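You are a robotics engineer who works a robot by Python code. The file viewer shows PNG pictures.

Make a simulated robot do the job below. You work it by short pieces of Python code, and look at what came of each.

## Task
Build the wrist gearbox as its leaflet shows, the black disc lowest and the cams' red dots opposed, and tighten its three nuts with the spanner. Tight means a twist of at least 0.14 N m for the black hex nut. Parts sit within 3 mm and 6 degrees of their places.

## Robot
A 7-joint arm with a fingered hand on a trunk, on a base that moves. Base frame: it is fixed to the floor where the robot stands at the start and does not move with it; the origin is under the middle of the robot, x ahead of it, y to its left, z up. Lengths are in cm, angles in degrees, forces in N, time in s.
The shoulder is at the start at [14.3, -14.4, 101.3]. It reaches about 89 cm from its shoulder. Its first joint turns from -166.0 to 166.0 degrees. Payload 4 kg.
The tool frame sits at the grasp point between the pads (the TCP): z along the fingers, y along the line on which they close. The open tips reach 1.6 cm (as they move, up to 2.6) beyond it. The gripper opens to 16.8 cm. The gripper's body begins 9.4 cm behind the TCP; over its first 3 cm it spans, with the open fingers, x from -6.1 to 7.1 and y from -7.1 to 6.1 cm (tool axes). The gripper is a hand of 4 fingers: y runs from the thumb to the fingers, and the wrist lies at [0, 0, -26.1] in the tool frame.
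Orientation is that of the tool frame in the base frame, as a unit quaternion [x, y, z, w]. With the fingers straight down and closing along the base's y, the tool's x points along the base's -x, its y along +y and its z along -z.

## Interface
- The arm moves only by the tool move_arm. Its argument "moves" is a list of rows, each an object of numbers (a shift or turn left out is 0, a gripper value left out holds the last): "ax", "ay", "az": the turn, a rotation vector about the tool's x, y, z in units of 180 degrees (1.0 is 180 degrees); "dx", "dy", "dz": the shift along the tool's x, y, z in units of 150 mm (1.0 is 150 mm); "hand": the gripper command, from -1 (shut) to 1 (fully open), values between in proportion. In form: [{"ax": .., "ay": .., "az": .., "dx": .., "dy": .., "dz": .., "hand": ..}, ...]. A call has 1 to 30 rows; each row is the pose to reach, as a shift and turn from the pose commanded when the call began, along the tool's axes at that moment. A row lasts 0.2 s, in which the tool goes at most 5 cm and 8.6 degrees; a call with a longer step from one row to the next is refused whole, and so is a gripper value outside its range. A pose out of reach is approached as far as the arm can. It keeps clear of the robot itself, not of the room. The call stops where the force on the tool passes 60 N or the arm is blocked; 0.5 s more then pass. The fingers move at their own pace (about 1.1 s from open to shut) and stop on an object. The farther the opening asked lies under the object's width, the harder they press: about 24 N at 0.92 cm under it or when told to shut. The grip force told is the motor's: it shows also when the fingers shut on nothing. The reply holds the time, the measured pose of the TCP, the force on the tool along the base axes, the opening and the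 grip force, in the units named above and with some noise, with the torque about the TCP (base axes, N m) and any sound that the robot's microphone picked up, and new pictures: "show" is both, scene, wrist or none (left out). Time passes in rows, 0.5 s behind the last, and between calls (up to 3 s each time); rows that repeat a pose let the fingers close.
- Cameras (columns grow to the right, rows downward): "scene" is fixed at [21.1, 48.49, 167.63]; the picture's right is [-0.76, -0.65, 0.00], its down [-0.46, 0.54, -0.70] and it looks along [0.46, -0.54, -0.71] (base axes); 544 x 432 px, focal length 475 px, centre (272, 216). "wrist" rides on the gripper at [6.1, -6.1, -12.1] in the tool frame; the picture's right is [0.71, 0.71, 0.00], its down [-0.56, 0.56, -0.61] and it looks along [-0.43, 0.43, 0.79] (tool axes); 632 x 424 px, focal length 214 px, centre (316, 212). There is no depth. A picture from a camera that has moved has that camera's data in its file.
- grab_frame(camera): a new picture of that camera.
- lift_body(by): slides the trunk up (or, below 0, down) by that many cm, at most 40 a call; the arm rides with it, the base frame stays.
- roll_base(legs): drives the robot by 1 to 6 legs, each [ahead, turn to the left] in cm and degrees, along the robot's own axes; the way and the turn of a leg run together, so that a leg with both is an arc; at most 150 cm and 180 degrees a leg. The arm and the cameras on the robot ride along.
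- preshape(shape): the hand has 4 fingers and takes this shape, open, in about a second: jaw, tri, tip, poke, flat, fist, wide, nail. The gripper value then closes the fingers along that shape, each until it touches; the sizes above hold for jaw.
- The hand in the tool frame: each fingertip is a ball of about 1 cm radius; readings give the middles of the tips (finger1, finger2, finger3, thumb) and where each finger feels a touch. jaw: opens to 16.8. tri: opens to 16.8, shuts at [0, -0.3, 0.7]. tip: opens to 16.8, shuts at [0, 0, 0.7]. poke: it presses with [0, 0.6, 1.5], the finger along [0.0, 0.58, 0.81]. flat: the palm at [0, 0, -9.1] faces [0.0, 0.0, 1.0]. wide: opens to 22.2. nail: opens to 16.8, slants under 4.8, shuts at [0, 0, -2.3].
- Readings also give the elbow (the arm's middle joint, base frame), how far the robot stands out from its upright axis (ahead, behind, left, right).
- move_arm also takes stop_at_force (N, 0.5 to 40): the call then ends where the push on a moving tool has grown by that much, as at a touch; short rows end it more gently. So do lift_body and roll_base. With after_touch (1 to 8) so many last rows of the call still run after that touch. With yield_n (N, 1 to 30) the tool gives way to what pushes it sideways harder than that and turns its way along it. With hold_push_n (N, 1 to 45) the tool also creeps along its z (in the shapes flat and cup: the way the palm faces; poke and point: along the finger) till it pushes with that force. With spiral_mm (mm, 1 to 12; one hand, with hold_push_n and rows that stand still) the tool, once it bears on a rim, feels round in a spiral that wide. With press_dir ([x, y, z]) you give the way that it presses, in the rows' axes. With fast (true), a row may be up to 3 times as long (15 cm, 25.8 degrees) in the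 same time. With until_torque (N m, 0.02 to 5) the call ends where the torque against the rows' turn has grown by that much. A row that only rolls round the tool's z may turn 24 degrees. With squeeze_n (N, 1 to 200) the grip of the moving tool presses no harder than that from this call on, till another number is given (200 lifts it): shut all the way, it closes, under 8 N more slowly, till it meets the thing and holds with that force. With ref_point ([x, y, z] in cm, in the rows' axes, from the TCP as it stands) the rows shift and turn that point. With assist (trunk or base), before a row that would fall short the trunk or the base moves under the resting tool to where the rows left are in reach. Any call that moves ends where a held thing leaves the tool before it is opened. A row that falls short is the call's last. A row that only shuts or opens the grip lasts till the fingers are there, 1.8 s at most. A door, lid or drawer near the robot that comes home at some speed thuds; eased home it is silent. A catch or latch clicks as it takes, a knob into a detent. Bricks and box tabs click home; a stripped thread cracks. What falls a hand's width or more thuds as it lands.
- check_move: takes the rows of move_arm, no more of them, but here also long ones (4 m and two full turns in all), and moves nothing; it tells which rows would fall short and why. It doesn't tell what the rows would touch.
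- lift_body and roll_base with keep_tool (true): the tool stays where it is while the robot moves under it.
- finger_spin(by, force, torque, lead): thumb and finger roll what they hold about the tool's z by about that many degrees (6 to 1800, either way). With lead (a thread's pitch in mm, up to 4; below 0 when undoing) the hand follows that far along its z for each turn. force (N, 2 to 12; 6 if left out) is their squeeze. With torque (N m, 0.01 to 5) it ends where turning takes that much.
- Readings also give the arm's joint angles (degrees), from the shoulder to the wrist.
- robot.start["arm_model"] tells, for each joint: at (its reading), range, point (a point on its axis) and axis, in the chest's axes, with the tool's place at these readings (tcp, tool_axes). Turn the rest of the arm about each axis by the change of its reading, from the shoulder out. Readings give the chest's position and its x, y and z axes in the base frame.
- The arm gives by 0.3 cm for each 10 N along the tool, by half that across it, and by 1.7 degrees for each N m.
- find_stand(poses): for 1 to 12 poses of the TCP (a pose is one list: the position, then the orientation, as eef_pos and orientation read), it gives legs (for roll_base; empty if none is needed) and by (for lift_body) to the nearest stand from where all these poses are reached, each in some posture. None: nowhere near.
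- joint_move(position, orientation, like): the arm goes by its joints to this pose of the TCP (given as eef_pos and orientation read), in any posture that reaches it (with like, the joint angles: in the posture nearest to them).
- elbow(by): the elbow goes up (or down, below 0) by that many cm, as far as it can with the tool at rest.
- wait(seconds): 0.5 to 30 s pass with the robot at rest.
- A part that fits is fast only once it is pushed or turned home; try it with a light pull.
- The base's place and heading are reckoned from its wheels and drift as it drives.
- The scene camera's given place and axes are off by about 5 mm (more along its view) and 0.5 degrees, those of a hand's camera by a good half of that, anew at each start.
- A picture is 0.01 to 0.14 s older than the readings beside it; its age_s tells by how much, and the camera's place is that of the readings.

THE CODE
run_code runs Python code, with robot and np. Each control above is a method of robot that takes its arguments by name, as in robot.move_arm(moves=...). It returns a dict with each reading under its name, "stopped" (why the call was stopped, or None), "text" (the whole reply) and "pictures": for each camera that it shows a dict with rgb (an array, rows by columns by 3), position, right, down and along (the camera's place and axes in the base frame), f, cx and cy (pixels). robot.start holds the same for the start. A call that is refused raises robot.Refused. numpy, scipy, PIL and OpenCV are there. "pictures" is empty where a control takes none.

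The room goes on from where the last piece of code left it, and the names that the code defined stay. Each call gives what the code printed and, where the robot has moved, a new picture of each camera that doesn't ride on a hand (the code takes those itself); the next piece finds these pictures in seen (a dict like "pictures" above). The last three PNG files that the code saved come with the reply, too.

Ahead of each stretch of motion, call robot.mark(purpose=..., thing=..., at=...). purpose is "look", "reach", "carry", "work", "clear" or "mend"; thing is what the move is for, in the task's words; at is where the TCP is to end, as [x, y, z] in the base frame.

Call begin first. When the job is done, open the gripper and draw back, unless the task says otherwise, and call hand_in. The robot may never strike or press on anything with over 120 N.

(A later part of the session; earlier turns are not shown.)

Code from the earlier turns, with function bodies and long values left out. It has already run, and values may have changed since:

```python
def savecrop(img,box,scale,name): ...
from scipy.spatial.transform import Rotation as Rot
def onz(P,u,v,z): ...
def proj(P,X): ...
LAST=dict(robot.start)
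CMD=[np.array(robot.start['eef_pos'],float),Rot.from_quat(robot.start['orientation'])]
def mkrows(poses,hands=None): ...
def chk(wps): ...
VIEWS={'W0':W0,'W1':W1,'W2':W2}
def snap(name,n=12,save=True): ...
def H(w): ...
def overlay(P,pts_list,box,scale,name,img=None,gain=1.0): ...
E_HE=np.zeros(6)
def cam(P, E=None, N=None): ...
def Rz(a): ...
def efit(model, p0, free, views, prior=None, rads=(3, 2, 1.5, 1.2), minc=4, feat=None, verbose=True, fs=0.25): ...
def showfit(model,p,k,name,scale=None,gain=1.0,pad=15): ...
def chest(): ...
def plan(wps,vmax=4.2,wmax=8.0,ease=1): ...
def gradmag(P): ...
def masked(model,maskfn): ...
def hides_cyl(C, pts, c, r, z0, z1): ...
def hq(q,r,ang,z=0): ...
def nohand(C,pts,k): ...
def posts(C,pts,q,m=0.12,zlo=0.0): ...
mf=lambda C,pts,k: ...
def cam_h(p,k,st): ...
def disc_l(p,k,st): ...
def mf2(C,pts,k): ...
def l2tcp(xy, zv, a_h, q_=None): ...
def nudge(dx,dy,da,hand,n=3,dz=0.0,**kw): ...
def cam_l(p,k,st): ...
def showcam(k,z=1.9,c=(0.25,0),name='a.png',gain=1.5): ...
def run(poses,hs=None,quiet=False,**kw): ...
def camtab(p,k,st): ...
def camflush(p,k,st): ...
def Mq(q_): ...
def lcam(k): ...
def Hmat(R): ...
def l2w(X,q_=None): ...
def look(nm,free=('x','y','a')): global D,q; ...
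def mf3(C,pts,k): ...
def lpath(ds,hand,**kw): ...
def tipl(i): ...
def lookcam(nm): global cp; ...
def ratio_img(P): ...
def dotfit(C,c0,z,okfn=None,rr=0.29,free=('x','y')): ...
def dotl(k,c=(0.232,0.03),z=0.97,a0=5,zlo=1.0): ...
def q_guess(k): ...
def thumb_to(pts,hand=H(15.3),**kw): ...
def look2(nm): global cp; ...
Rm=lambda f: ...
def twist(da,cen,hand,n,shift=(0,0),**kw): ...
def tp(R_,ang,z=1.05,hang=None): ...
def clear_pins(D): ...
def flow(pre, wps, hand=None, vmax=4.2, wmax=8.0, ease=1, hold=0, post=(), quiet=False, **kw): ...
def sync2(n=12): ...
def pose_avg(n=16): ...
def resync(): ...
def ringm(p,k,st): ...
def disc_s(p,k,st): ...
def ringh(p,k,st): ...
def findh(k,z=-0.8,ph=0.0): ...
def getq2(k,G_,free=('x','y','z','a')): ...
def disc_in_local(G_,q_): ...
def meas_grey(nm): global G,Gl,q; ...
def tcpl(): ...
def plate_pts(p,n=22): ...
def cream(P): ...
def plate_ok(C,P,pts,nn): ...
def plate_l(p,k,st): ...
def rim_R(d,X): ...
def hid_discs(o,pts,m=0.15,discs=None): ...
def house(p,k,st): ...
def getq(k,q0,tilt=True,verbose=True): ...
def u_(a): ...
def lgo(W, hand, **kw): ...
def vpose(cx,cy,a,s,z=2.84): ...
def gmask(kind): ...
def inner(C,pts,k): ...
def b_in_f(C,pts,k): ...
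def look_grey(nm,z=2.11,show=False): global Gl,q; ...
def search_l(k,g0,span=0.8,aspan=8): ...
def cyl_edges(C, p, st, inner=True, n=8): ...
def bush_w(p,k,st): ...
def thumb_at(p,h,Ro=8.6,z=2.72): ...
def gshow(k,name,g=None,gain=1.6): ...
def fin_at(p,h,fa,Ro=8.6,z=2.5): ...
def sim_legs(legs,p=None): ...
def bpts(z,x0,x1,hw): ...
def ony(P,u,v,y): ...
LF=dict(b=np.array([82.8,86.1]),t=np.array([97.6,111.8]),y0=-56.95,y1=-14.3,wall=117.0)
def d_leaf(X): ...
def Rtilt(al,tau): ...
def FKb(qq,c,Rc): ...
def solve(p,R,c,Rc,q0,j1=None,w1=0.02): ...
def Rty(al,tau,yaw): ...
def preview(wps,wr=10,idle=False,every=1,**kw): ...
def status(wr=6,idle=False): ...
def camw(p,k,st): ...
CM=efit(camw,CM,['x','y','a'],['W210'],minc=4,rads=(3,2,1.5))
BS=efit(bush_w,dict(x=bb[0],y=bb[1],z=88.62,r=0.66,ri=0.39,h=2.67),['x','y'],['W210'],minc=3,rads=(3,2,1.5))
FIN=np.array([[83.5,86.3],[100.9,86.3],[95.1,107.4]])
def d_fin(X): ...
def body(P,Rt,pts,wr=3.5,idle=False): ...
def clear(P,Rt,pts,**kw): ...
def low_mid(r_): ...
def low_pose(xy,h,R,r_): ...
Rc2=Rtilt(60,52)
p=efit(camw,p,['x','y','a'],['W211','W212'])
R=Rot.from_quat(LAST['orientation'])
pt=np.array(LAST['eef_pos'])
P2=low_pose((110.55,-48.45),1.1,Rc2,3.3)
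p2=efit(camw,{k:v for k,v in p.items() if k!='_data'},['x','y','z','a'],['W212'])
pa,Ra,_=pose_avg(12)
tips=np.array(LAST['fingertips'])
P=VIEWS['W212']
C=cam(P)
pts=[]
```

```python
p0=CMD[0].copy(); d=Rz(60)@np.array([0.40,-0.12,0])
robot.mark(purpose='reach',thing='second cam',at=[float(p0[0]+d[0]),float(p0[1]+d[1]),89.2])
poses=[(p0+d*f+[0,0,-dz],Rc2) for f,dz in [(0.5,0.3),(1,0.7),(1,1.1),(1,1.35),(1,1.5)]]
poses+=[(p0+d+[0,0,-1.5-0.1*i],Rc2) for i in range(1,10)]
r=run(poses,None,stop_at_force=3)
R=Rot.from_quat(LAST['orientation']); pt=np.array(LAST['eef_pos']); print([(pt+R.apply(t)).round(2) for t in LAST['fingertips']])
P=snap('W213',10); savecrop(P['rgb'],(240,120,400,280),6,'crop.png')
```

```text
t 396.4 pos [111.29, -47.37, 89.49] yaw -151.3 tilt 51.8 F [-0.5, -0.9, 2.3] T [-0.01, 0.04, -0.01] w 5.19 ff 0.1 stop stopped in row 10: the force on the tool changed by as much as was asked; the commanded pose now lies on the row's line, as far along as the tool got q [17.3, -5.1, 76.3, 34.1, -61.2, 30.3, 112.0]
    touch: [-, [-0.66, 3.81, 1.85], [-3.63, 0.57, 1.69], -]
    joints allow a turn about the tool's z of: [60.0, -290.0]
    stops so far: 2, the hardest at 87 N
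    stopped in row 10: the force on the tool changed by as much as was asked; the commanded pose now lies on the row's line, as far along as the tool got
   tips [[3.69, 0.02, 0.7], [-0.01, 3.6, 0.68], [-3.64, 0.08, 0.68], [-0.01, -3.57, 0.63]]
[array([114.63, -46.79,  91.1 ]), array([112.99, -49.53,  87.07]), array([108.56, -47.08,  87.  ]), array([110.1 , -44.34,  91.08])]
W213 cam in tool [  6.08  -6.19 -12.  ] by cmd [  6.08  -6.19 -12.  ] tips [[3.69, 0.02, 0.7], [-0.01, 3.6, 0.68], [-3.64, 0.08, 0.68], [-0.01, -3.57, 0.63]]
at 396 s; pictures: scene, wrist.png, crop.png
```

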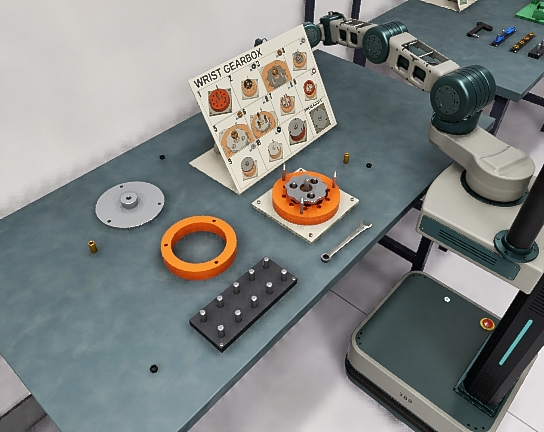

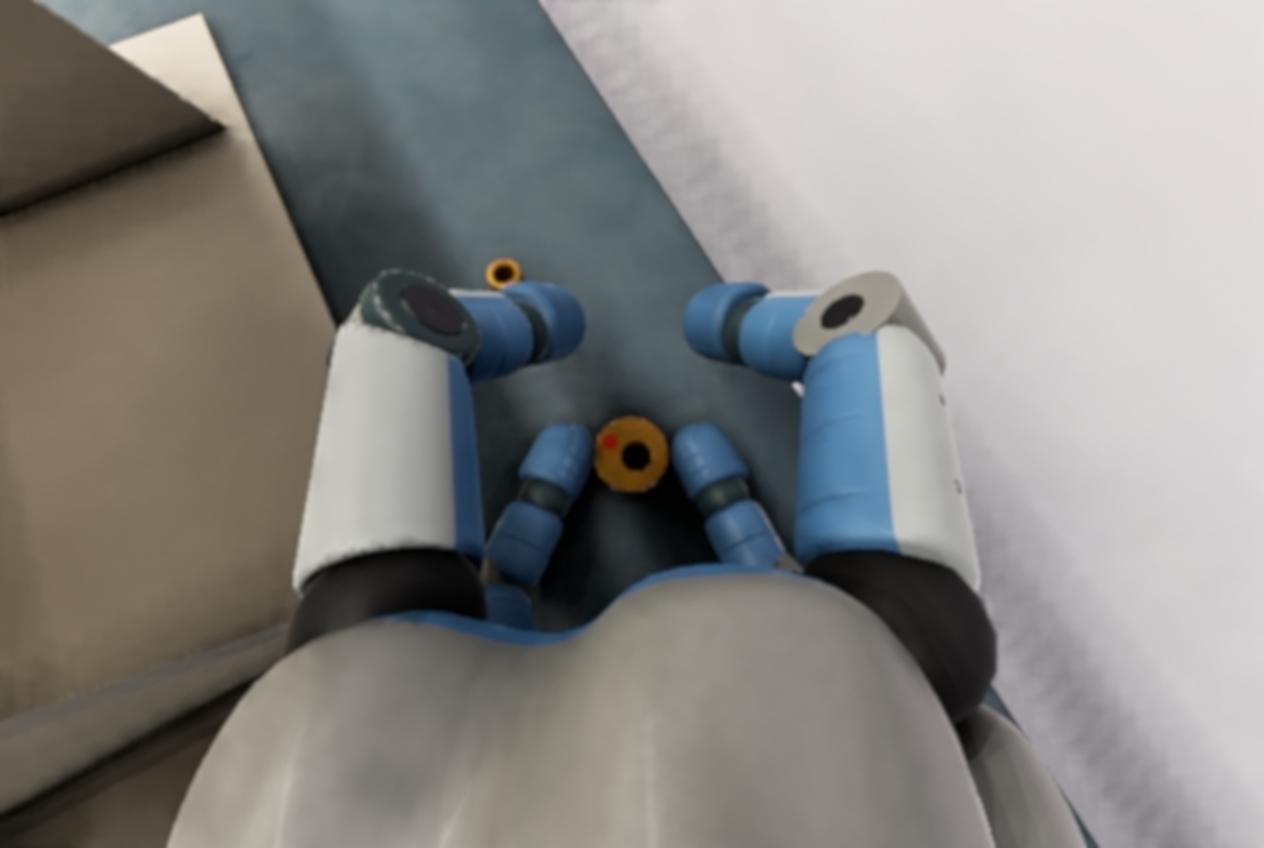

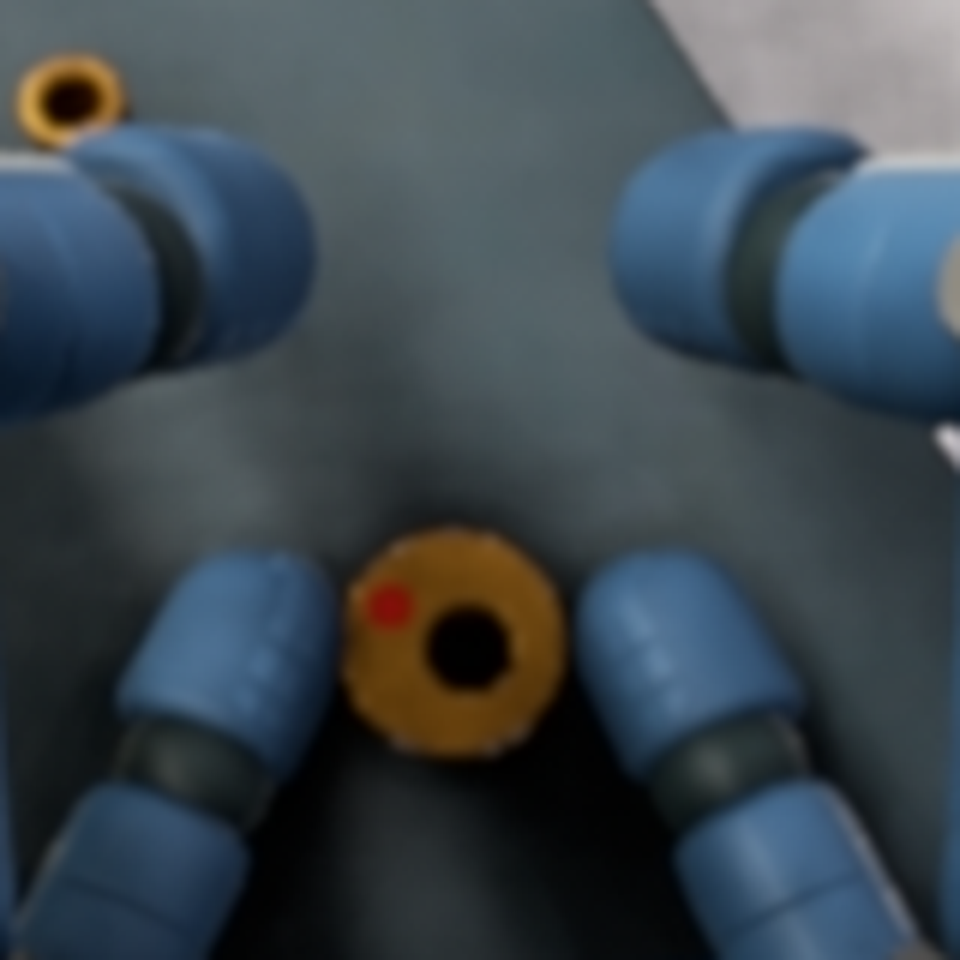

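```python
p0=CMD[0].copy()
robot.mark(purpose='reach',thing='second cam',at=[float(x) for x in p0])
poses=[(p0+[0,0,-0.12],Rc2)]*3
r=run(poses,[-1]*3,squeeze_n=4)
R=Rot.from_quat(LAST['orientation']); pt=np.array(LAST['eef_pos']); print([(pt+R.apply(t)).round(2) for t in LAST['fingertips']])
P=snap('W214',10,save=False); savecrop(P['rgb'],(240,120,400,280),6,'crop.png')
```

```text
t 397.5 pos [111.3, -47.16, 89.3] yaw -151.8 tilt 51.8 F [0.4, 0.0, 0.4] T [0.01, -0.01, -0.03] w 2.6 ff 0.2 stop None q [18.5, -6.8, 74.9, 37.1, -59.5, 29.2, 110.6]
    mean force: [0.22, 0.11, 0.57]
    touch: [-, [-0.66, 2.95, 0.95], [-3.01, 0.57, 1.01], -]
    joints allow a turn about the tool's z of: [60.0, -290.0]
    stops so far: 2, the hardest at 87 N
   tips [[2.04, 0.0, 0.71], [0.05, 3.38, 0.72], [-3.29, 0.01, 0.72], [-0.03, -1.8, 0.74]]
[array([113.27, -46.63,  90.  ]), array([112.96, -49.15,  87.01]), array([108.86, -46.76,  87.02]), array([110.86, -45.34,  89.82])]
W214 cam in tool [  6.15  -6.02 -11.99] by cmd [  6.12  -6.18 -11.78] tips [[2.04, 0.0, 0.71], [0.05, 3.38, 0.72], [-3.29, 0.01, 0.72], [-0.03, -1.8, 0.74]]
at 399 s; pictures: scene, crop.png
```

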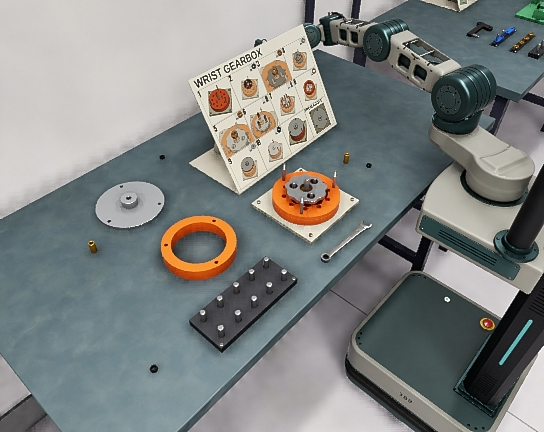

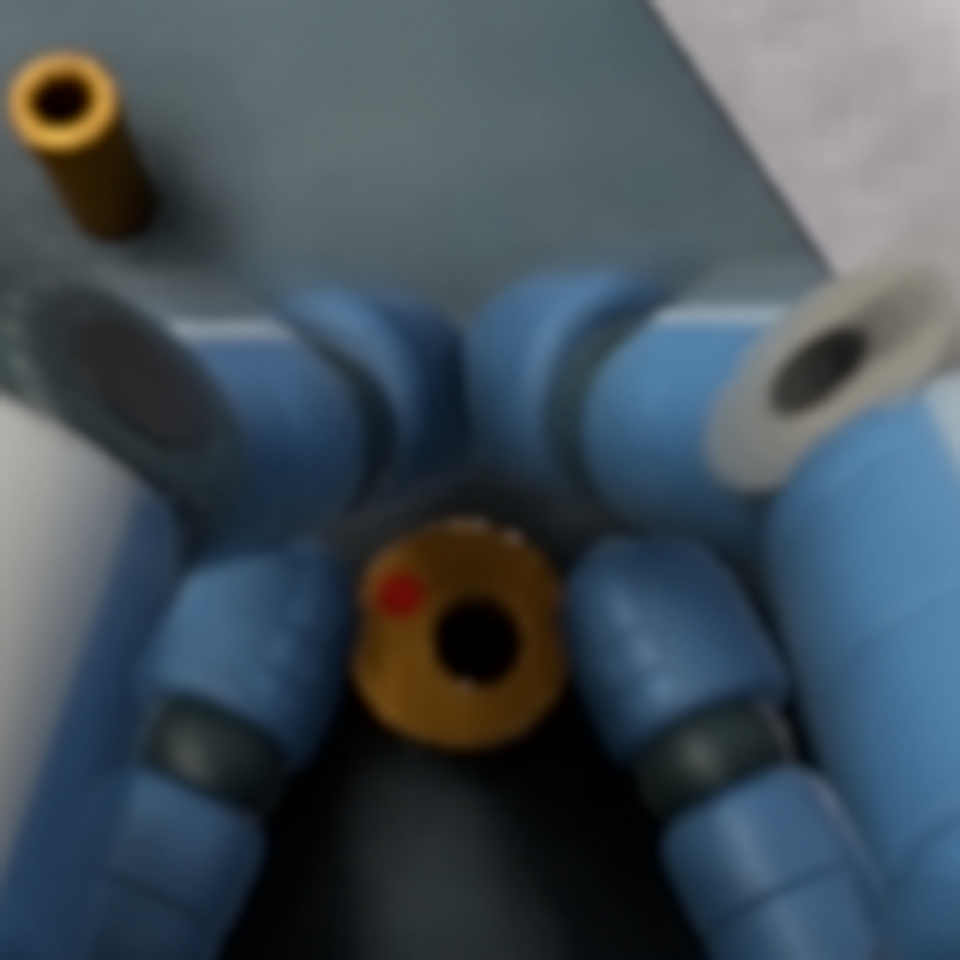

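```python
g=robot.grab_frame(camera='wrist'); print(g.keys()); print(g.get('text'))
P=snap('W215',10,save=False); savecrop(P['rgb'],(240,120,400,280),6,'crop.png')
print(LF,FIN)
```

```text
dict_keys(['stopped', 'text', 'taken', 'pictures'])
taken
W215 cam in tool [  6.13  -6.04 -11.99] by cmd [  6.11  -6.2  -11.78] tips [[2.04, 0.0, 0.71], [0.05, 3.38, 0.72], [-3.29, 0.01, 0.72], [-0.03, -1.8, 0.74]]
{'b': array([82.8, 86.1]), 't': array([ 97.6, 111.8]), 'y0': -56.95, 'y1': -14.3, 'wall': 118.2} [[ 83.5  86.3]
 [100.9  86.3]
 [ 95.1 107.4]]
at 402 s; pictures: crop.png
```

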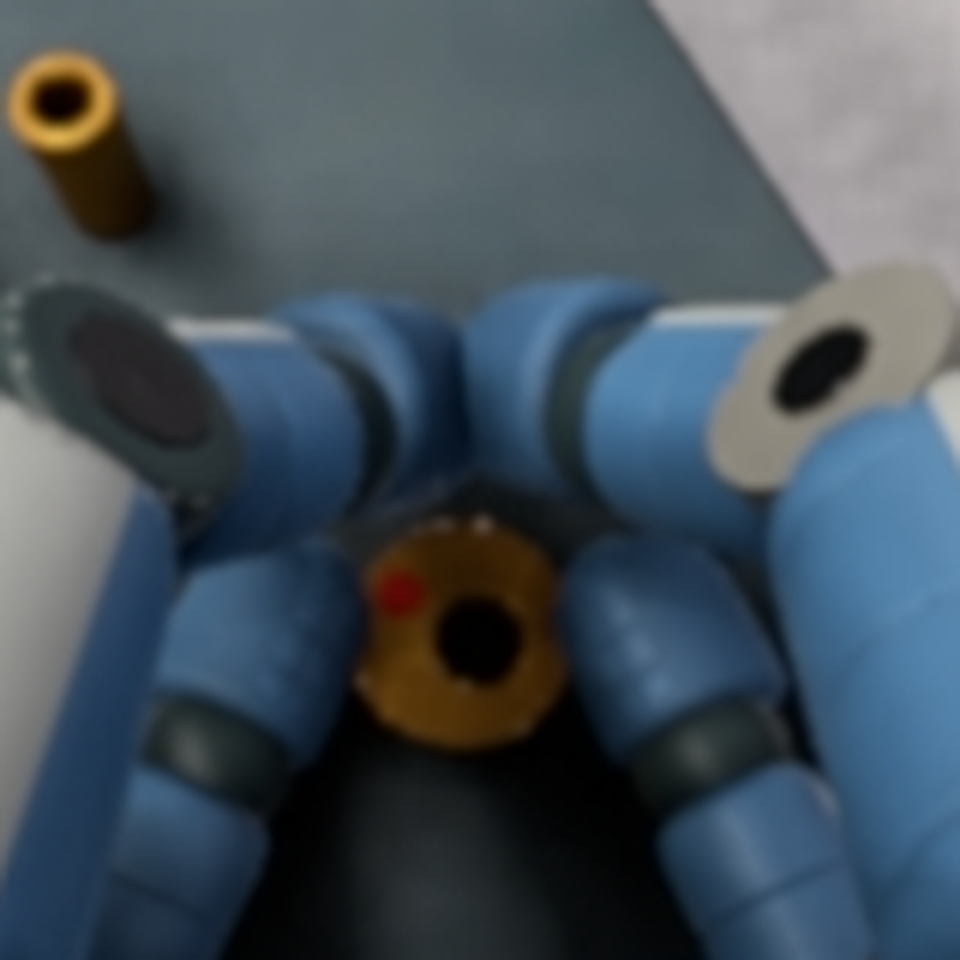

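```python
cg=np.array([110.75,-48.15,86.95])   # cam top centre now
cin=CMD[1].inv().apply(cg-CMD[0]); print('cam in tool',cin)
def cpose(xy,h,al,tau=52):
    R=Rtilt(al,tau); return (np.array([xy[0],xy[1],86.95+h])-R.apply(cin),R)
wps=[cpose((110.3,-49.0),0.45,60),cpose((107,-58),0.5,56),cpose((100,-69),0.5,44),cpose((90,-77),0.45,30)]
preview(wps,wr=3.5,vmax=3.0,wmax=5)
chk(wps);
```

```text
cam in tool [-1.81  1.71  0.74]
[110.8 -48.6  89.6] [ 19.  -5.  72.  43. -59.  28. 107.] e 0.00 clr 3.4 knuckle wall 2.9 low 87.3
[109.8 -51.2  89.8] [ 19.  -2.  68.  51. -59.  27. 103.] e 0.00 clr 4.5 knuckle wall 3.9 low 87.6
[108.8 -53.8  89.9] [ 19.   1.  65.  56. -60.  26. 100.] e 0.00 clr 5.8 knuckle wall 4.9 low 87.6
[107.8 -56.5  89.9] [ 19.   4.  63.  60. -60.  26.  97.] e 0.00 clr 6.7 knuckle wall 6.0 low 87.6
[106.5 -59.   89.9] [ 19.   8.  60.  67. -59.  25.  94.] e 0.00 clr 7.9 knuckle wall 7.3 low 87.6
[105.1 -61.4  89.9] [ 19.  11.  57.  74. -58.  24.  90.] e 0.00 clr 8.3 lobe wall 8.9 low 87.6
[103.6 -63.8  89.9] [ 19.  14.  54.  80. -58.  22.  87.] e 0.00 clr 9.1 lobe wall 10.5 low 87.6
[102.1 -66.1  89.9] [ 19.  18.  52.  84. -58.  22.  84.] e 0.00 clr 10.1 knuckle wall 12.1 low 87.6
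[100.5 -68.4  89.9] [ 19.  21.  50.  89. -57.  21.  82.] e 0.00 clr 10.5 knuckle wall 13.9 low 87.6
[ 98.4 -70.3  89.9] [ 19.  25.  47.  95. -57.  20.  79.] e 0.00 clr 10.9 knuckle wall 16.1 low 87.6
[ 96.3 -72.1  89.8] [ 19.  29.  44. 101. -56.  19.  75.] e 0.00 clr 11.6 knuckle wall 18.5 low 87.6
[ 94.1 -73.9  89.8] [ 19.  33.  42. 105. -56.  18.  73.] e 0.00 clr 12.7 knuckle wall 20.8 low 87.6
[ 91.9 -75.7  89.8] [ 19.  38.  40. 110. -56.  18.  70.] e 0.00 clr 14.1 knuckle wall 23.2 low 87.6
[ 90.9 -76.6  89.8] [ 19.  40.  39. 111. -56.  18.  69.] e 0.00 clr 14.9 knuckle wall 24.3 low 87.5
every row is in reach
fingertips at the last pose, as now bent (base frame): [[92.1, -76.6, 89.9], [91.2, -78.8, 87.5], [88.9, -75.0, 87.6], [91.3, -75.4, 89.8]]
at 404 s; pictures: scene
```

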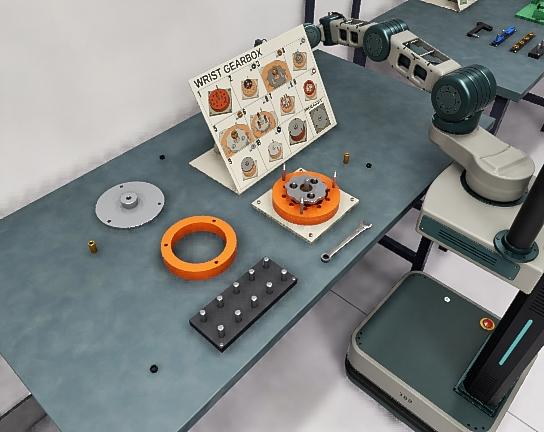

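```python
robot.mark(purpose='carry',thing='second cam',at=[float(x) for x in wps[-1][0]])
p0=CMD[0].copy()
pre=[(p0+[0,0,0.12],Rc2),(p0+Rz(60)@np.array([-0.1,0,0.3]),Rc2),(p0+Rz(60)@np.array([-0.5,0,0.5]),Rc2)]
r=flow(pre,wps[1:],hand=-1,vmax=2.6,wmax=5,ease=2)
print(LAST['fingertips'])
P=snap('W216',8,save=True); savecrop(P['rgb'],(240,120,400,280),6,'crop.png')
```

```text
t 408.6 pos [90.79, -76.49, 89.74] yaw 178.2 tilt 52.3 F [-0.8, -0.8, -0.4] T [-0.01, 0.0, -0.01] w 1.41 ff 4.0 stop None q [57.4, -17.8, 37.4, 113.6, -48.6, 4.3, 79.2]
    touch: [-, [-0.6, 2.81, 0.67], [-2.66, 0.61, 0.65], -]
    joints allow a turn about the tool's z of: [100.0, -270.0]
    stops so far: 2, the hardest at 87 N
[[1.08, 0.01, 0.69], [-0.03, 3.26, 0.64], [-2.99, 0.06, 0.63], [0.03, -0.92, 0.68]]
W216 cam in tool [  6.09  -6.25 -11.99] by cmd [  5.94  -6.22 -11.99] tips [[1.08, 0.01, 0.69], [-0.03, 3.26, 0.64], [-2.99, 0.06, 0.63], [0.03, -0.92, 0.68]]
at 410 s; pictures: scene, wrist.png, crop.png
```

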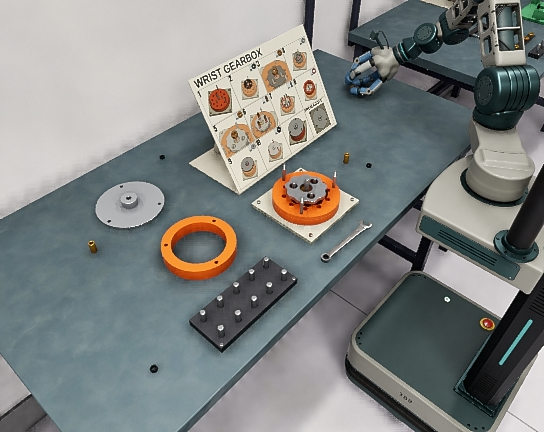

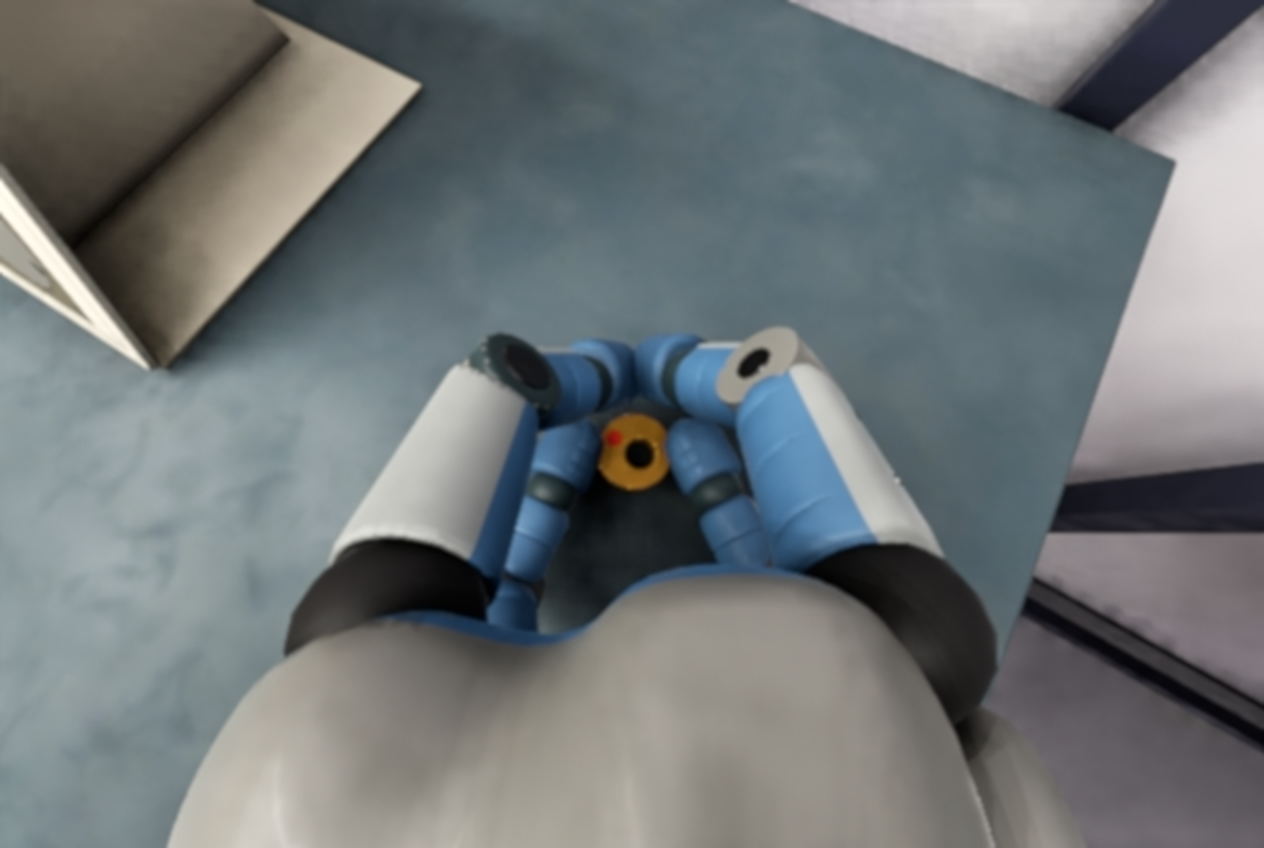

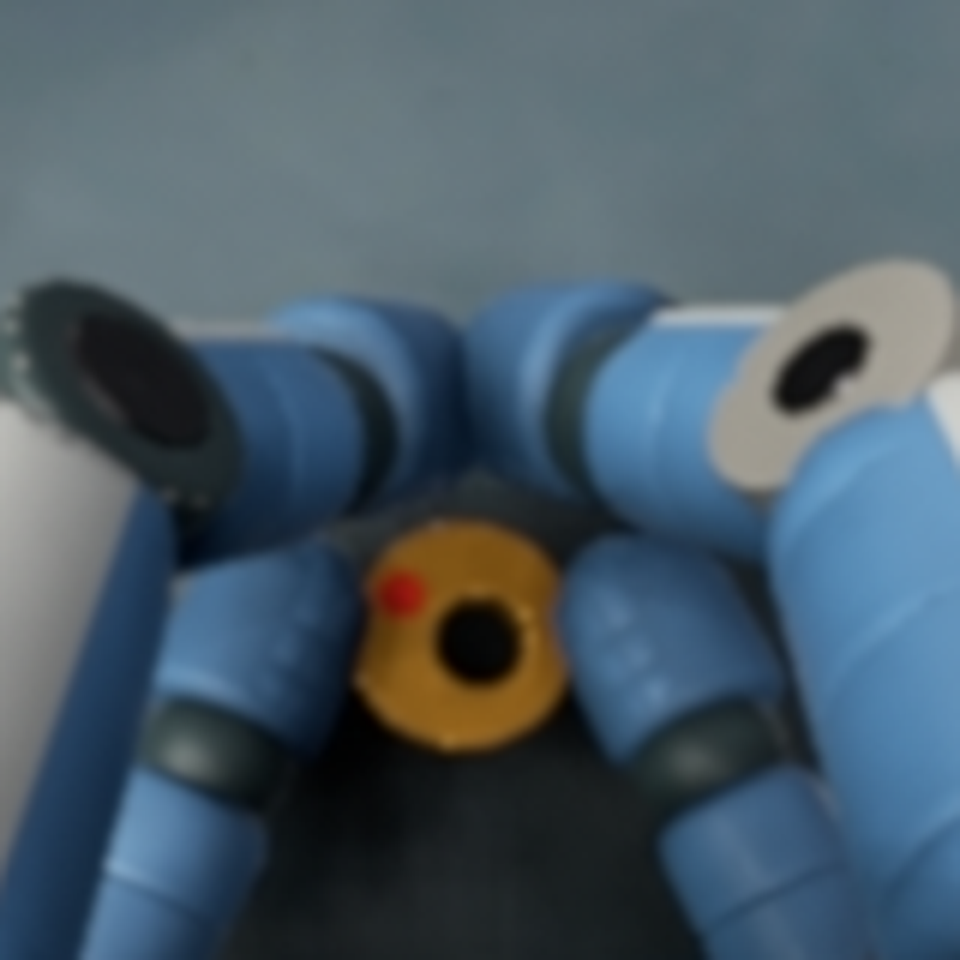

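```python
p0=CMD[0].copy(); R0=CMD[1]
robot.mark(purpose='carry',thing='second cam',at=[float(p0[0]),float(p0[1]),float(p0[2]-0.45)])
r=run([(p0+[0,0,-z],R0) for z in (0.15,0.28,0.38,0.46,0.54,0.62,0.70)],[-1]*7,stop_at_force=2)
print({k:v for k,v in BS.items() if k!='_data'})
pb={k:v for k,v in BS.items() if k!='_data'}
for ks in (['W214'],['W215'],['W214','W215']):
    C=cam(VIEWS[ks[0]]); g=onz(C,240+62/6,120+101/6,85.95+2.67); pb.update(x=g[0],y=g[1])
    b=efit(bush_w,pb,['x','y'],ks)
showfit(bush_w,b,'W215','fit.png')
```

```text
t 411.6 pos [90.82, -76.45, 89.14] yaw 178.2 tilt 52.2 F [0.7, -0.1, 0.8] T [-0.06, -0.02, 0.02] w 1.41 ff 4.1 stop stopped in row 7: the force on the tool changed by as much as was asked; the commanded pose now lies on the row's line, as far along as the tool got q [57.3, -17.7, 38.3, 113.3, -48.5, 3.8, 78.7]
    touch: [-, [-0.62, 2.7, 0.58], [-2.68, 0.65, 0.59], -]
    joints allow a turn about the tool's z of: [100.0, -270.0]
    stops so far: 2, the hardest at 87 N
    stopped in row 7: the force on the tool changed by as much as was asked; the commanded pose now lies on the row's line, as far along as the tool got
   tips [[1.08, 0.01, 0.69], [0.02, 3.08, 0.59], [-3.17, 0.02, 0.54], [0.03, -0.92, 0.68]]
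{'x': np.float64(109.65499396407624), 'y': np.float64(-39.75381976698964), 'z': 88.62, 'r': 0.66, 'ri': 0.39, 'h': 2.67}
x=109.733(0.005) y=-39.755(0.007) | n [52] rms 0.20
x=109.695(0.005) y=-39.707(0.007) | n [52] rms 0.20
x=109.714(0.004) y=-39.734(0.006) | n [52, 54] rms 0.26
at 412 s; pictures: scene, fit.png
```

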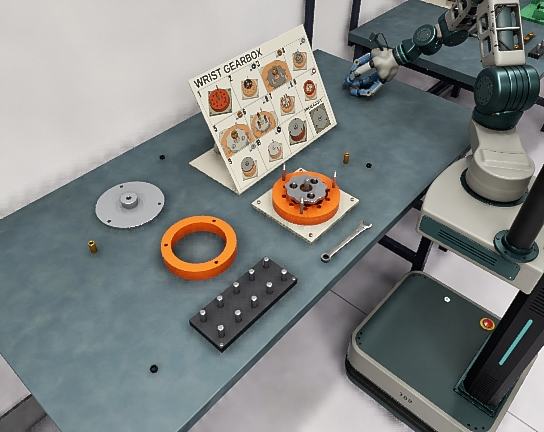

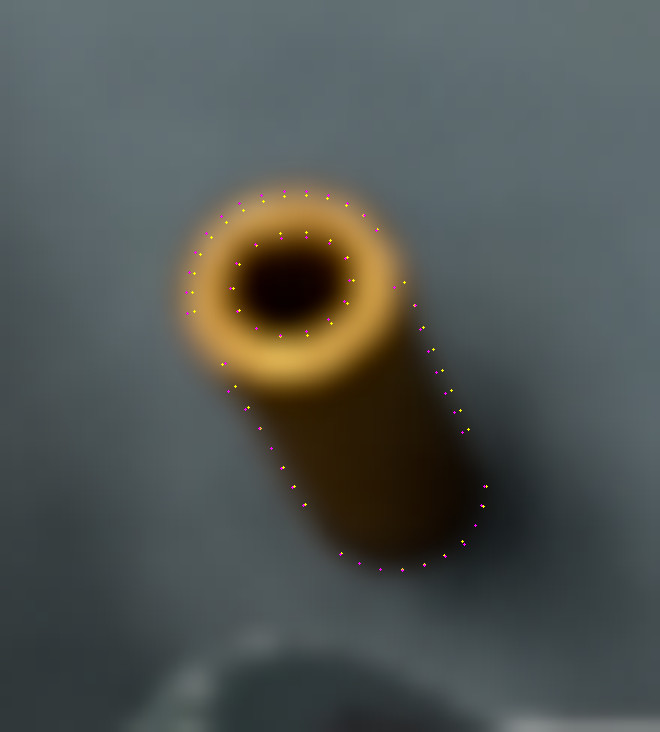

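```python
print(LAST['elbow'],LAST['trunk travel left (down, up)'])
B3=np.array([109.71,-39.74]); c_,Rc_=chest()
for tau in (50,55,60,64):
  for al in (62,66,70,74,78):
    out=[]
    for j1 in (10,25,40):
        R=Rtilt(al,tau); p_,_=low_pose(B3,1.8,R,2.2)
        qq,e=solve(p_,R,c_,Rc_,np.array([j1,-8,72,38,-60,30,111.]),j1=j1,w1=0.02)
        dl_,dw,S=clear(*FKb(qq,c_,Rc_),wr=4.2)
        out.append('j1 %.0f j4 %.0f j5 %.0f e %.1f clr %.1f %s w %.1f low %.1f'%(qq[0],qq[3],qq[4],e,dl_.min(),S[dl_.argmin()][2],dw.min(),min(s[0][2]-s[1] for s in S)))
    print(tau,al,' | '.join(out))
```

```text
[57.76, -80.91, 126.48] [-56.6, 2.4]
50 62 j1 10 j4 56 j5 -51 e 0.0 clr -1.3 link5 w 3.4 low 87.2 | j1 25 j4 45 j5 -50 e 0.0 clr -1.2 link5 w 3.4 low 87.2 | j1 33 j4 22 j5 -53 e 0.0 clr -0.8 link5 w 3.4 low 87.2
50 66 j1 10 j4 42 j5 -58 e 0.0 clr 0.2 link5 w 3.3 low 87.2 | j1 21 j4 24 j5 -60 e 0.0 clr 0.5 link5 w 3.3 low 87.2 | j1 23 j4 24 j5 -59 e 0.1 clr 0.4 link5 w 3.3 low 87.2
50 70 j1 7 j4 26 j5 -66 e 0.5 clr 1.2 link5 w 3.5 low 87.1 | j1 10 j4 26 j5 -65 e 0.5 clr 1.1 link5 w 3.5 low 87.1 | j1 13 j4 25 j5 -64 e 0.5 clr 1.1 link5 w 3.5 low 87.1
50 74 j1 7 j4 26 j5 -67 e 1.3 clr 1.2 link5 w 4.0 low 87.0 | j1 8 j4 26 j5 -66 e 1.3 clr 1.2 link5 w 4.0 low 87.0 | j1 10 j4 26 j5 -66 e 1.3 clr 1.2 link5 w 4.0 low 87.0
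50 78 j1 7 j4 26 j5 -67 e 2.1 clr 1.2 link5 w 4.5 low 86.9 | j1 8 j4 26 j5 -67 e 2.1 clr 1.2 link5 w 4.5 low 86.9 | j1 9 j4 26 j5 -67 e 2.1 clr 1.2 link5 w 4.5 low 86.9
55 62 j1 10 j4 58 j5 -55 e 0.0 clr -0.0 link5 w 3.6 low 86.8 | j1 25 j4 49 j5 -52 e 0.0 clr 0.1 link5 w 3.6 low 86.8 | j1 36 j4 21 j5 -54 e 0.0 clr 0.4 link5 w 3.7 low 86.8
55 66 j1 10 j4 44 j5 -61 e 0.0 clr 1.3 lobe w 3.5 low 86.8 | j1 24 j4 23 j5 -62 e 0.0 clr 1.3 lobe w 3.5 low 86.8 | j1 26 j4 23 j5 -61 e 0.1 clr 1.2 lobe w 3.6 low 86.7
55 70 j1 8 j4 25 j5 -68 e 0.4 clr 1.4 lobe w 3.7 low 86.7 | j1 12 j4 25 j5 -67 e 0.4 clr 1.4 lobe w 3.7 low 86.7 | j1 14 j4 24 j5 -66 e 0.5 clr 1.4 lobe w 3.7 low 86.7
55 74 j1 8 j4 25 j5 -69 e 1.3 clr 1.2 lobe w 4.1 low 86.6 | j1 10 j4 25 j5 -69 e 1.3 clr 1.2 lobe w 4.2 low 86.6 | j1 11 j4 25 j5 -68 e 1.3 clr 1.2 lobe w 4.2 low 86.6
55 78 j1 8 j4 25 j5 -70 e 2.1 clr 1.0 lobe w 4.6 low 86.5 | j1 9 j4 25 j5 -70 e 2.1 clr 1.0 lobe w 4.6 low 86.5 | j1 10 j4 25 j5 -69 e 2.1 clr 1.0 lobe w 4.6 low 86.5
60 62 j1 10 j4 59 j5 -58 e 0.0 clr 0.4 lobe w 3.9 low 86.3 | j1 25 j4 51 j5 -55 e 0.0 clr 0.4 lobe w 3.9 low 86.3 | j1 38 j4 20 j5 -56 e 0.0 clr 0.3 lobe w 3.9 low 86.3
60 66 j1 10 j4 44 j5 -64 e 0.0 clr 0.8 lobe w 3.8 low 86.3 | j1 25 j4 29 j5 -62 e 0.0 clr 0.8 lobe w 3.8 low 86.3 | j1 28 j4 22 j5 -63 e 0.1 clr 0.8 lobe w 3.8 low 86.3
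60 70 j1 9 j4 24 j5 -71 e 0.5 clr 1.0 lobe w 3.9 low 86.3 | j1 13 j4 23 j5 -70 e 0.5 clr 1.0 lobe w 3.9 low 86.3 | j1 15 j4 23 j5 -69 e 0.5 clr 1.0 lobe w 3.9 low 86.3
60 74 j1 9 j4 24 j5 -71 e 1.4 clr 0.8 lobe w 4.4 low 86.2 | j1 11 j4 24 j5 -71 e 1.4 clr 0.8 lobe w 4.4 low 86.2 | j1 12 j4 24 j5 -71 e 1.4 clr 0.8 lobe w 4.4 low 86.2
60 78 j1 9 j4 24 j5 -72 e 2.3 clr 0.6 lobe w 4.8 low 86.2 | j1 10 j4 24 j5 -72 e 2.3 clr 0.6 lobe w 4.8 low 86.2 | j1 11 j4 24 j5 -72 e 2.3 clr 0.6 lobe w 4.8 low 86.2
64 62 j1 10 j4 58 j5 -61 e 0.0 clr -0.0 lobe w 4.2 low 86.0 | j1 25 j4 51 j5 -58 e 0.0 clr -0.0 lobe w 4.2 low 86.0 | j1 39 j4 20 j5 -58 e 0.0 clr -0.0 lobe w 4.2 low 86.0
64 66 j1 10 j4 43 j5 -67 e 0.0 clr 0.5 lobe w 4.0 low 86.0 | j1 25 j4 29 j5 -65 e 0.0 clr 0.5 lobe w 4.0 low 86.0 | j1 28 j4 21 j5 -65 e 0.1 clr 0.4 lobe w 4.0 low 86.0
64 70 j1 10 j4 23 j5 -72 e 0.5 clr 0.7 lobe w 4.1 low 86.0 | j1 13 j4 23 j5 -71 e 0.5 clr 0.7 lobe w 4.1 low 86.0 | j1 15 j4 22 j5 -71 e 0.6 clr 0.6 lobe w 4.2 low 86.0
64 74 j1 10 j4 23 j5 -73 e 1.5 clr 0.5 lobe w 4.6 low 86.0 | j1 11 j4 23 j5 -73 e 1.5 clr 0.5 lobe w 4.6 low 86.0 | j1 12 j4 23 j5 -72 e 1.5 clr 0.5 lobe w 4.6 low 86.0
64 78 j1 10 j4 23 j5 -74 e 2.4 clr 0.3 lobe w 5.0 low 85.9 | j1 11 j4 23 j5 -73 e 2.4 clr 0.3 lobe w 5.0 low 85.9 | j1 12 j4 23 j5 -73 e 2.4 clr 0.3 lobe w 5.0 low 85.9
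at 412 s; pictures: none, as the robot has not moved
```

```python
Rb3=Rtilt(66,54.5); PB=low_pose(B3,1.9,Rb3,2.2); print(PB[0])
p0=CMD[0].copy(); R0=CMD[1]
wps=[(p0+[0.3,0.2,2.0],R0),low_pose((101,-69),3.4,Rtilt(45,53),2.2),low_pose((108.5,-57),3.0,Rtilt(60,54),2.2),low_pose((109.8,-47),2.3,Rb3,2.2),low_pose(B3-2.2*u_(72)[:2],2.0,Rb3,2.2)]
preview(wps,wr=5,vmax=3.6,wmax=6)
chk(wps+[PB]);
```

```text
[109.85 -39.42  89.51]
[ 91.5 -75.9  90.1] [ 57. -19.  38. 112. -48.   5.  80.] e 0.00 clr 13.9 knuckle wall 23.4 low 87.6
[ 93.6 -74.4  91.1] [ 57. -22.  39. 106. -49.   7.  84.] e 0.00 clr 12.6 knuckle wall 21.1 low 88.6
[ 96.3 -72.4  91.1] [ 57. -26.  44.  97. -50.  10.  87.] e 0.00 clr 11.4 knuckle wall 18.2 low 88.5
[ 99.  -70.4  91. ] [ 57. -29.  49.  86. -51.  14.  91.] e 0.00 clr 10.6 knuckle wall 15.2 low 88.5
[101.4 -68.1  91. ] [ 57. -33.  55.  74. -53.  18.  96.] e 0.00 clr 10.1 knuckle wall 12.6 low 88.4
[103.4 -65.3  90.9] [ 57. -36.  61.  62. -55.  21. 100.] e 0.00 clr 9.8 knuckle wall 10.5 low 88.3
[105.2 -62.4  90.8] [ 57. -39.  70.  45. -58.  26. 108.] e 0.00 clr 9.1 lobe wall 8.5 low 88.2
[106.9 -59.5  90.7] [ 49. -32.  81.  25. -66.  31. 118.] e 0.01 clr 8.6 knuckle wall 6.6 low 88.0
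[108.4 -56.5  90.6] [ 35. -16.  81.  26. -69.  32. 116.] e 0.04 clr 7.0 knuckle wall 5.1 low 87.9
[109.1 -53.3  90.4] [ 23.  -4.  81.  26. -71.  32. 115.] e 0.08 clr 5.7 knuckle wall 4.2 low 87.7
[109.5 -49.9  90.1] [ 18.  -0.  81.  26. -71.  32. 115.] e 0.16 clr 3.6 knuckle wall 3.8 low 87.4
[109.7 -46.5  89.9] [ 15.   0.  81.  26. -70.  31. 115.] e 0.11 clr 1.8 knuckle wall 3.5 low 87.2
[109.4 -43.2  89.7] [ 15.  -3.  90.   9. -73.  33. 125.] e 0.00 clr 2.1 knuckle wall 3.7 low 87.0
[109.2 -41.5  89.6] [ 15.  -6.  93.   2. -73.  34. 129.] e 0.00 clr 1.0 lobe wall 4.0 low 86.9
would fall short: row 4 (row 4: the arm can't take that pose from this posture; short by 3.3 cm and 2.0 degrees; another posture of the arm reaches the last pose; with assist the robot looks for a place from which the rows are in reach)
fingertips at the last pose, as now bent (base frame): [[110.8, -38.7, 89.8], [111.4, -41.0, 87.4], [107.4, -39.2, 87.4], [109.5, -38.2, 89.7]]
at 414 s; pictures: scene
```

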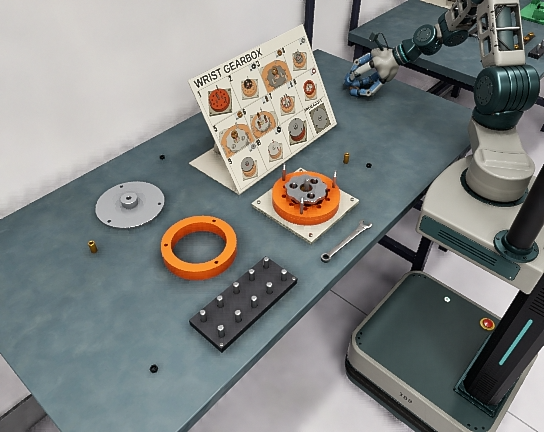

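```python
for al_end in (66,65):
    Rb3=Rtilt(al_end,54.5); PB=low_pose(B3,1.9,Rb3,2.2)
    wps=[(p0+[0.3,0.2,2.0],R0),low_pose((100,-69),3.4,Rtilt(40,53),2.2),low_pose((107,-57),3.0,Rtilt(52,54),2.2),low_pose((109.8,-47.5),2.3,Rtilt(60,54.5),2.2),low_pose(B3-2.2*u_(78)[:2],2.0,Rtilt(al_end-1.5,54.5),2.2)]
    ps=plan(wps,3.6,6,1)+[PB]
    r=robot.check_move(moves=mkrows(ps)); print(len(ps),r['text']); print({k:v for k,v in r.items() if k not in('text','pictures')})
preview(wps+[PB],wr=5,vmax=3.6,wmax=6)
```

```text
15 every row is in reach
fingertips at the last pose, as now bent (base frame): [[110.8, -38.7, 89.8], [111.4, -41.0, 87.4], [107.4, -39.2, 87.4], [109.5, -38.2, 89.7]]
{'stopped': None, 'every row is in reach': '', 'fingertips at the last pose, as now bent (base frame)': [[110.8, -38.7, 89.8], [111.4, -41.0, 87.4], [107.4, -39.2, 87.4], [109.5, -38.2, 89.7]]}
15 every row is in reach
fingertips at the last pose, as now bent (base frame): [[110.8, -38.8, 89.8], [111.4, -41.0, 87.4], [107.4, -39.2, 87.4], [109.5, -38.2, 89.7]]
{'stopped': None, 'every row is in reach': '', 'fingertips at the last pose, as now bent (base frame)': [[110.8, -38.8, 89.8], [111.4, -41.0, 87.4], [107.4, -39.2, 87.4], [109.5, -38.2, 89.7]]}
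[ 91.5 -75.9  90.1] [ 57. -19.  37. 112. -48.   4.  80.] e 0.00 clr 13.9 knuckle wall 23.4 low 87.6
[ 93.6 -74.2  91.1] [ 57. -23.  38. 108. -48.   6.  84.] e 0.00 clr 12.4 knuckle wall 21.2 low 88.6
[ 96.3 -72.   91.1] [ 57. -27.  42. 100. -48.   8.  88.] e 0.00 clr 10.9 knuckle wall 18.3 low 88.5
[ 99.  -69.8  91. ] [ 57. -31.  47.  91. -48.  10.  92.] e 0.00 clr 10.0 knuckle wall 15.4 low 88.4
[101.2 -67.1  90.9] [ 57. -35.  51.  83. -48.  12.  95.] e 0.00 clr 9.3 knuckle wall 13.0 low 88.3
[103.  -64.1  90.8] [ 57. -39.  55.  75. -49.  14.  98.] e 0.00 clr 8.5 lobe wall 11.1 low 88.2
[104.7 -61.   90.7] [ 57. -42.  60.  66. -49.  16. 102.] e 0.00 clr 7.2 lobe wall 9.2 low 88.1
[106.5 -58.   90.6] [ 57. -45.  67.  52. -51.  20. 107.] e 0.00 clr 6.8 lobe wall 7.4 low 88.0
[107.8 -54.8  90.5] [ 57. -48.  79.  28. -55.  27. 118.] e 0.00 clr 5.4 knuckle wall 5.9 low 87.8
[108.8 -51.4  90.2] [ 50. -42.  82.  22. -58.  29. 120.] e 0.01 clr 3.8 knuckle wall 4.8 low 87.5
[109.6 -48.   90. ] [ 42. -35.  82.  23. -59.  29. 119.] e 0.01 clr 1.8 knuckle wall 3.9 low 87.3
[109.7 -44.6  89.8] [ 37. -32.  83.  23. -59.  29. 119.] e 0.01 clr 1.7 knuckle wall 3.6 low 87.0
[109.7 -41.1  89.6] [ 32. -30.  83.  22. -59.  29. 119.] e 0.01 clr 1.0 lobe wall 3.5 low 86.9
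[109.9 -39.4  89.5] [ 28. -26.  83.  23. -60.  29. 118.] e 0.01 clr 1.3 lobe wall 3.3 low 86.8
at 416 s; pictures: scene
```

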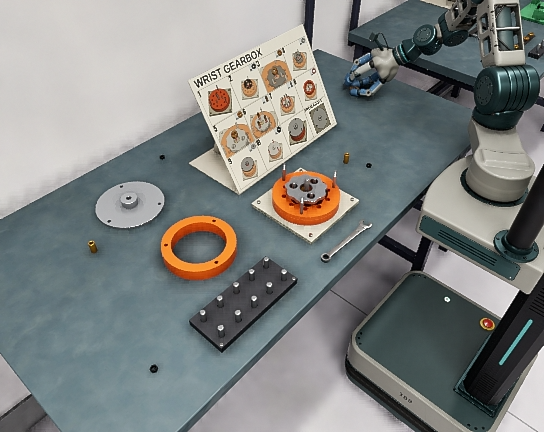

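```python
Rb3=Rtilt(66,54.5); PB=low_pose(B3,1.9,Rb3,2.2)
robot.mark(purpose='clear',thing='second cam',at=[float(p0[0]),float(p0[1]),float(p0[2]+1.5)])
r=run([(p0,R0),(p0+[0,0,0.5],R0),(p0+[0,0,1.5],R0)],[H(5.8)]*3,squeeze_n=200)
if not r['stopped']:
    wps=[(p0+[1.5,0.8,2.2],R0),low_pose((100,-69),3.4,Rtilt(40,53),2.2),low_pose((107.4,-57),3.0,Rtilt(52,54),2.2),low_pose((110.3,-48),2.5,Rtilt(60,54.5),2.2),low_pose((110.2,-43.6),2.2,Rtilt(64,54.5),2.2)]
    robot.mark(purpose='reach',thing='bush',at=[float(x) for x in PB[0]])
    r=flow([],wps,hand=lambda i,n:H(5.8) if i<3 else H(4.2),vmax=3.4,wmax=6,ease=2)
status(4.2); print(LAST['elbow'])
P=snap('W217',10)
```

```text
t 418.0 pos [90.82, -76.5, 90.76] yaw 178.1 tilt 52.1 F [0.5, -0.5, 0.6] T [-0.01, -0.04, -0.01] w 5.74 ff 0.1 stop None q [57.2, -17.5, 35.7, 113.7, -48.7, 5.4, 80.4]
    joints allow a turn about the tool's z of: [100.0, -270.0]
    stops so far: 2, the hardest at 87 N
   tips [[3.87, 0.01, 0.69], [-0.01, 4.21, 0.69], [-4.2, 0.02, 0.71], [0.05, -3.82, 0.74]]
t 421.3 pos [110.29, -43.37, 89.88] yaw -146.2 tilt 54.5 F [0.1, 1.3, 0.1] T [-0.01, 0.0, 0.0] w 4.21 ff 0.0 stop None q [16.0, -6.2, 74.6, 39.2, -62.0, 26.6, 109.3]
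    joints allow a turn about the tool's z of: [60.0, -290.0]
    stops so far: 2, the hardest at 87 N
clr 2.6 lobe wall 3.1 low 87.4 trunk [-56.6, 2.4] cmd err [-0.06 -0.08  0.07] [ 0.1 -0.   0.2]
[76.33, -64.07, 111.64]
W217 cam in tool [  6.16  -6.17 -11.95] by cmd [  6.17  -6.14 -12.08] tips [[3.0, -0.05, 0.75], [0.02, 2.97, 0.58], [-3.06, 0.0, 0.6], [0.01, -3.02, 0.58]]
at 421 s; pictures: scene, wrist.png
```

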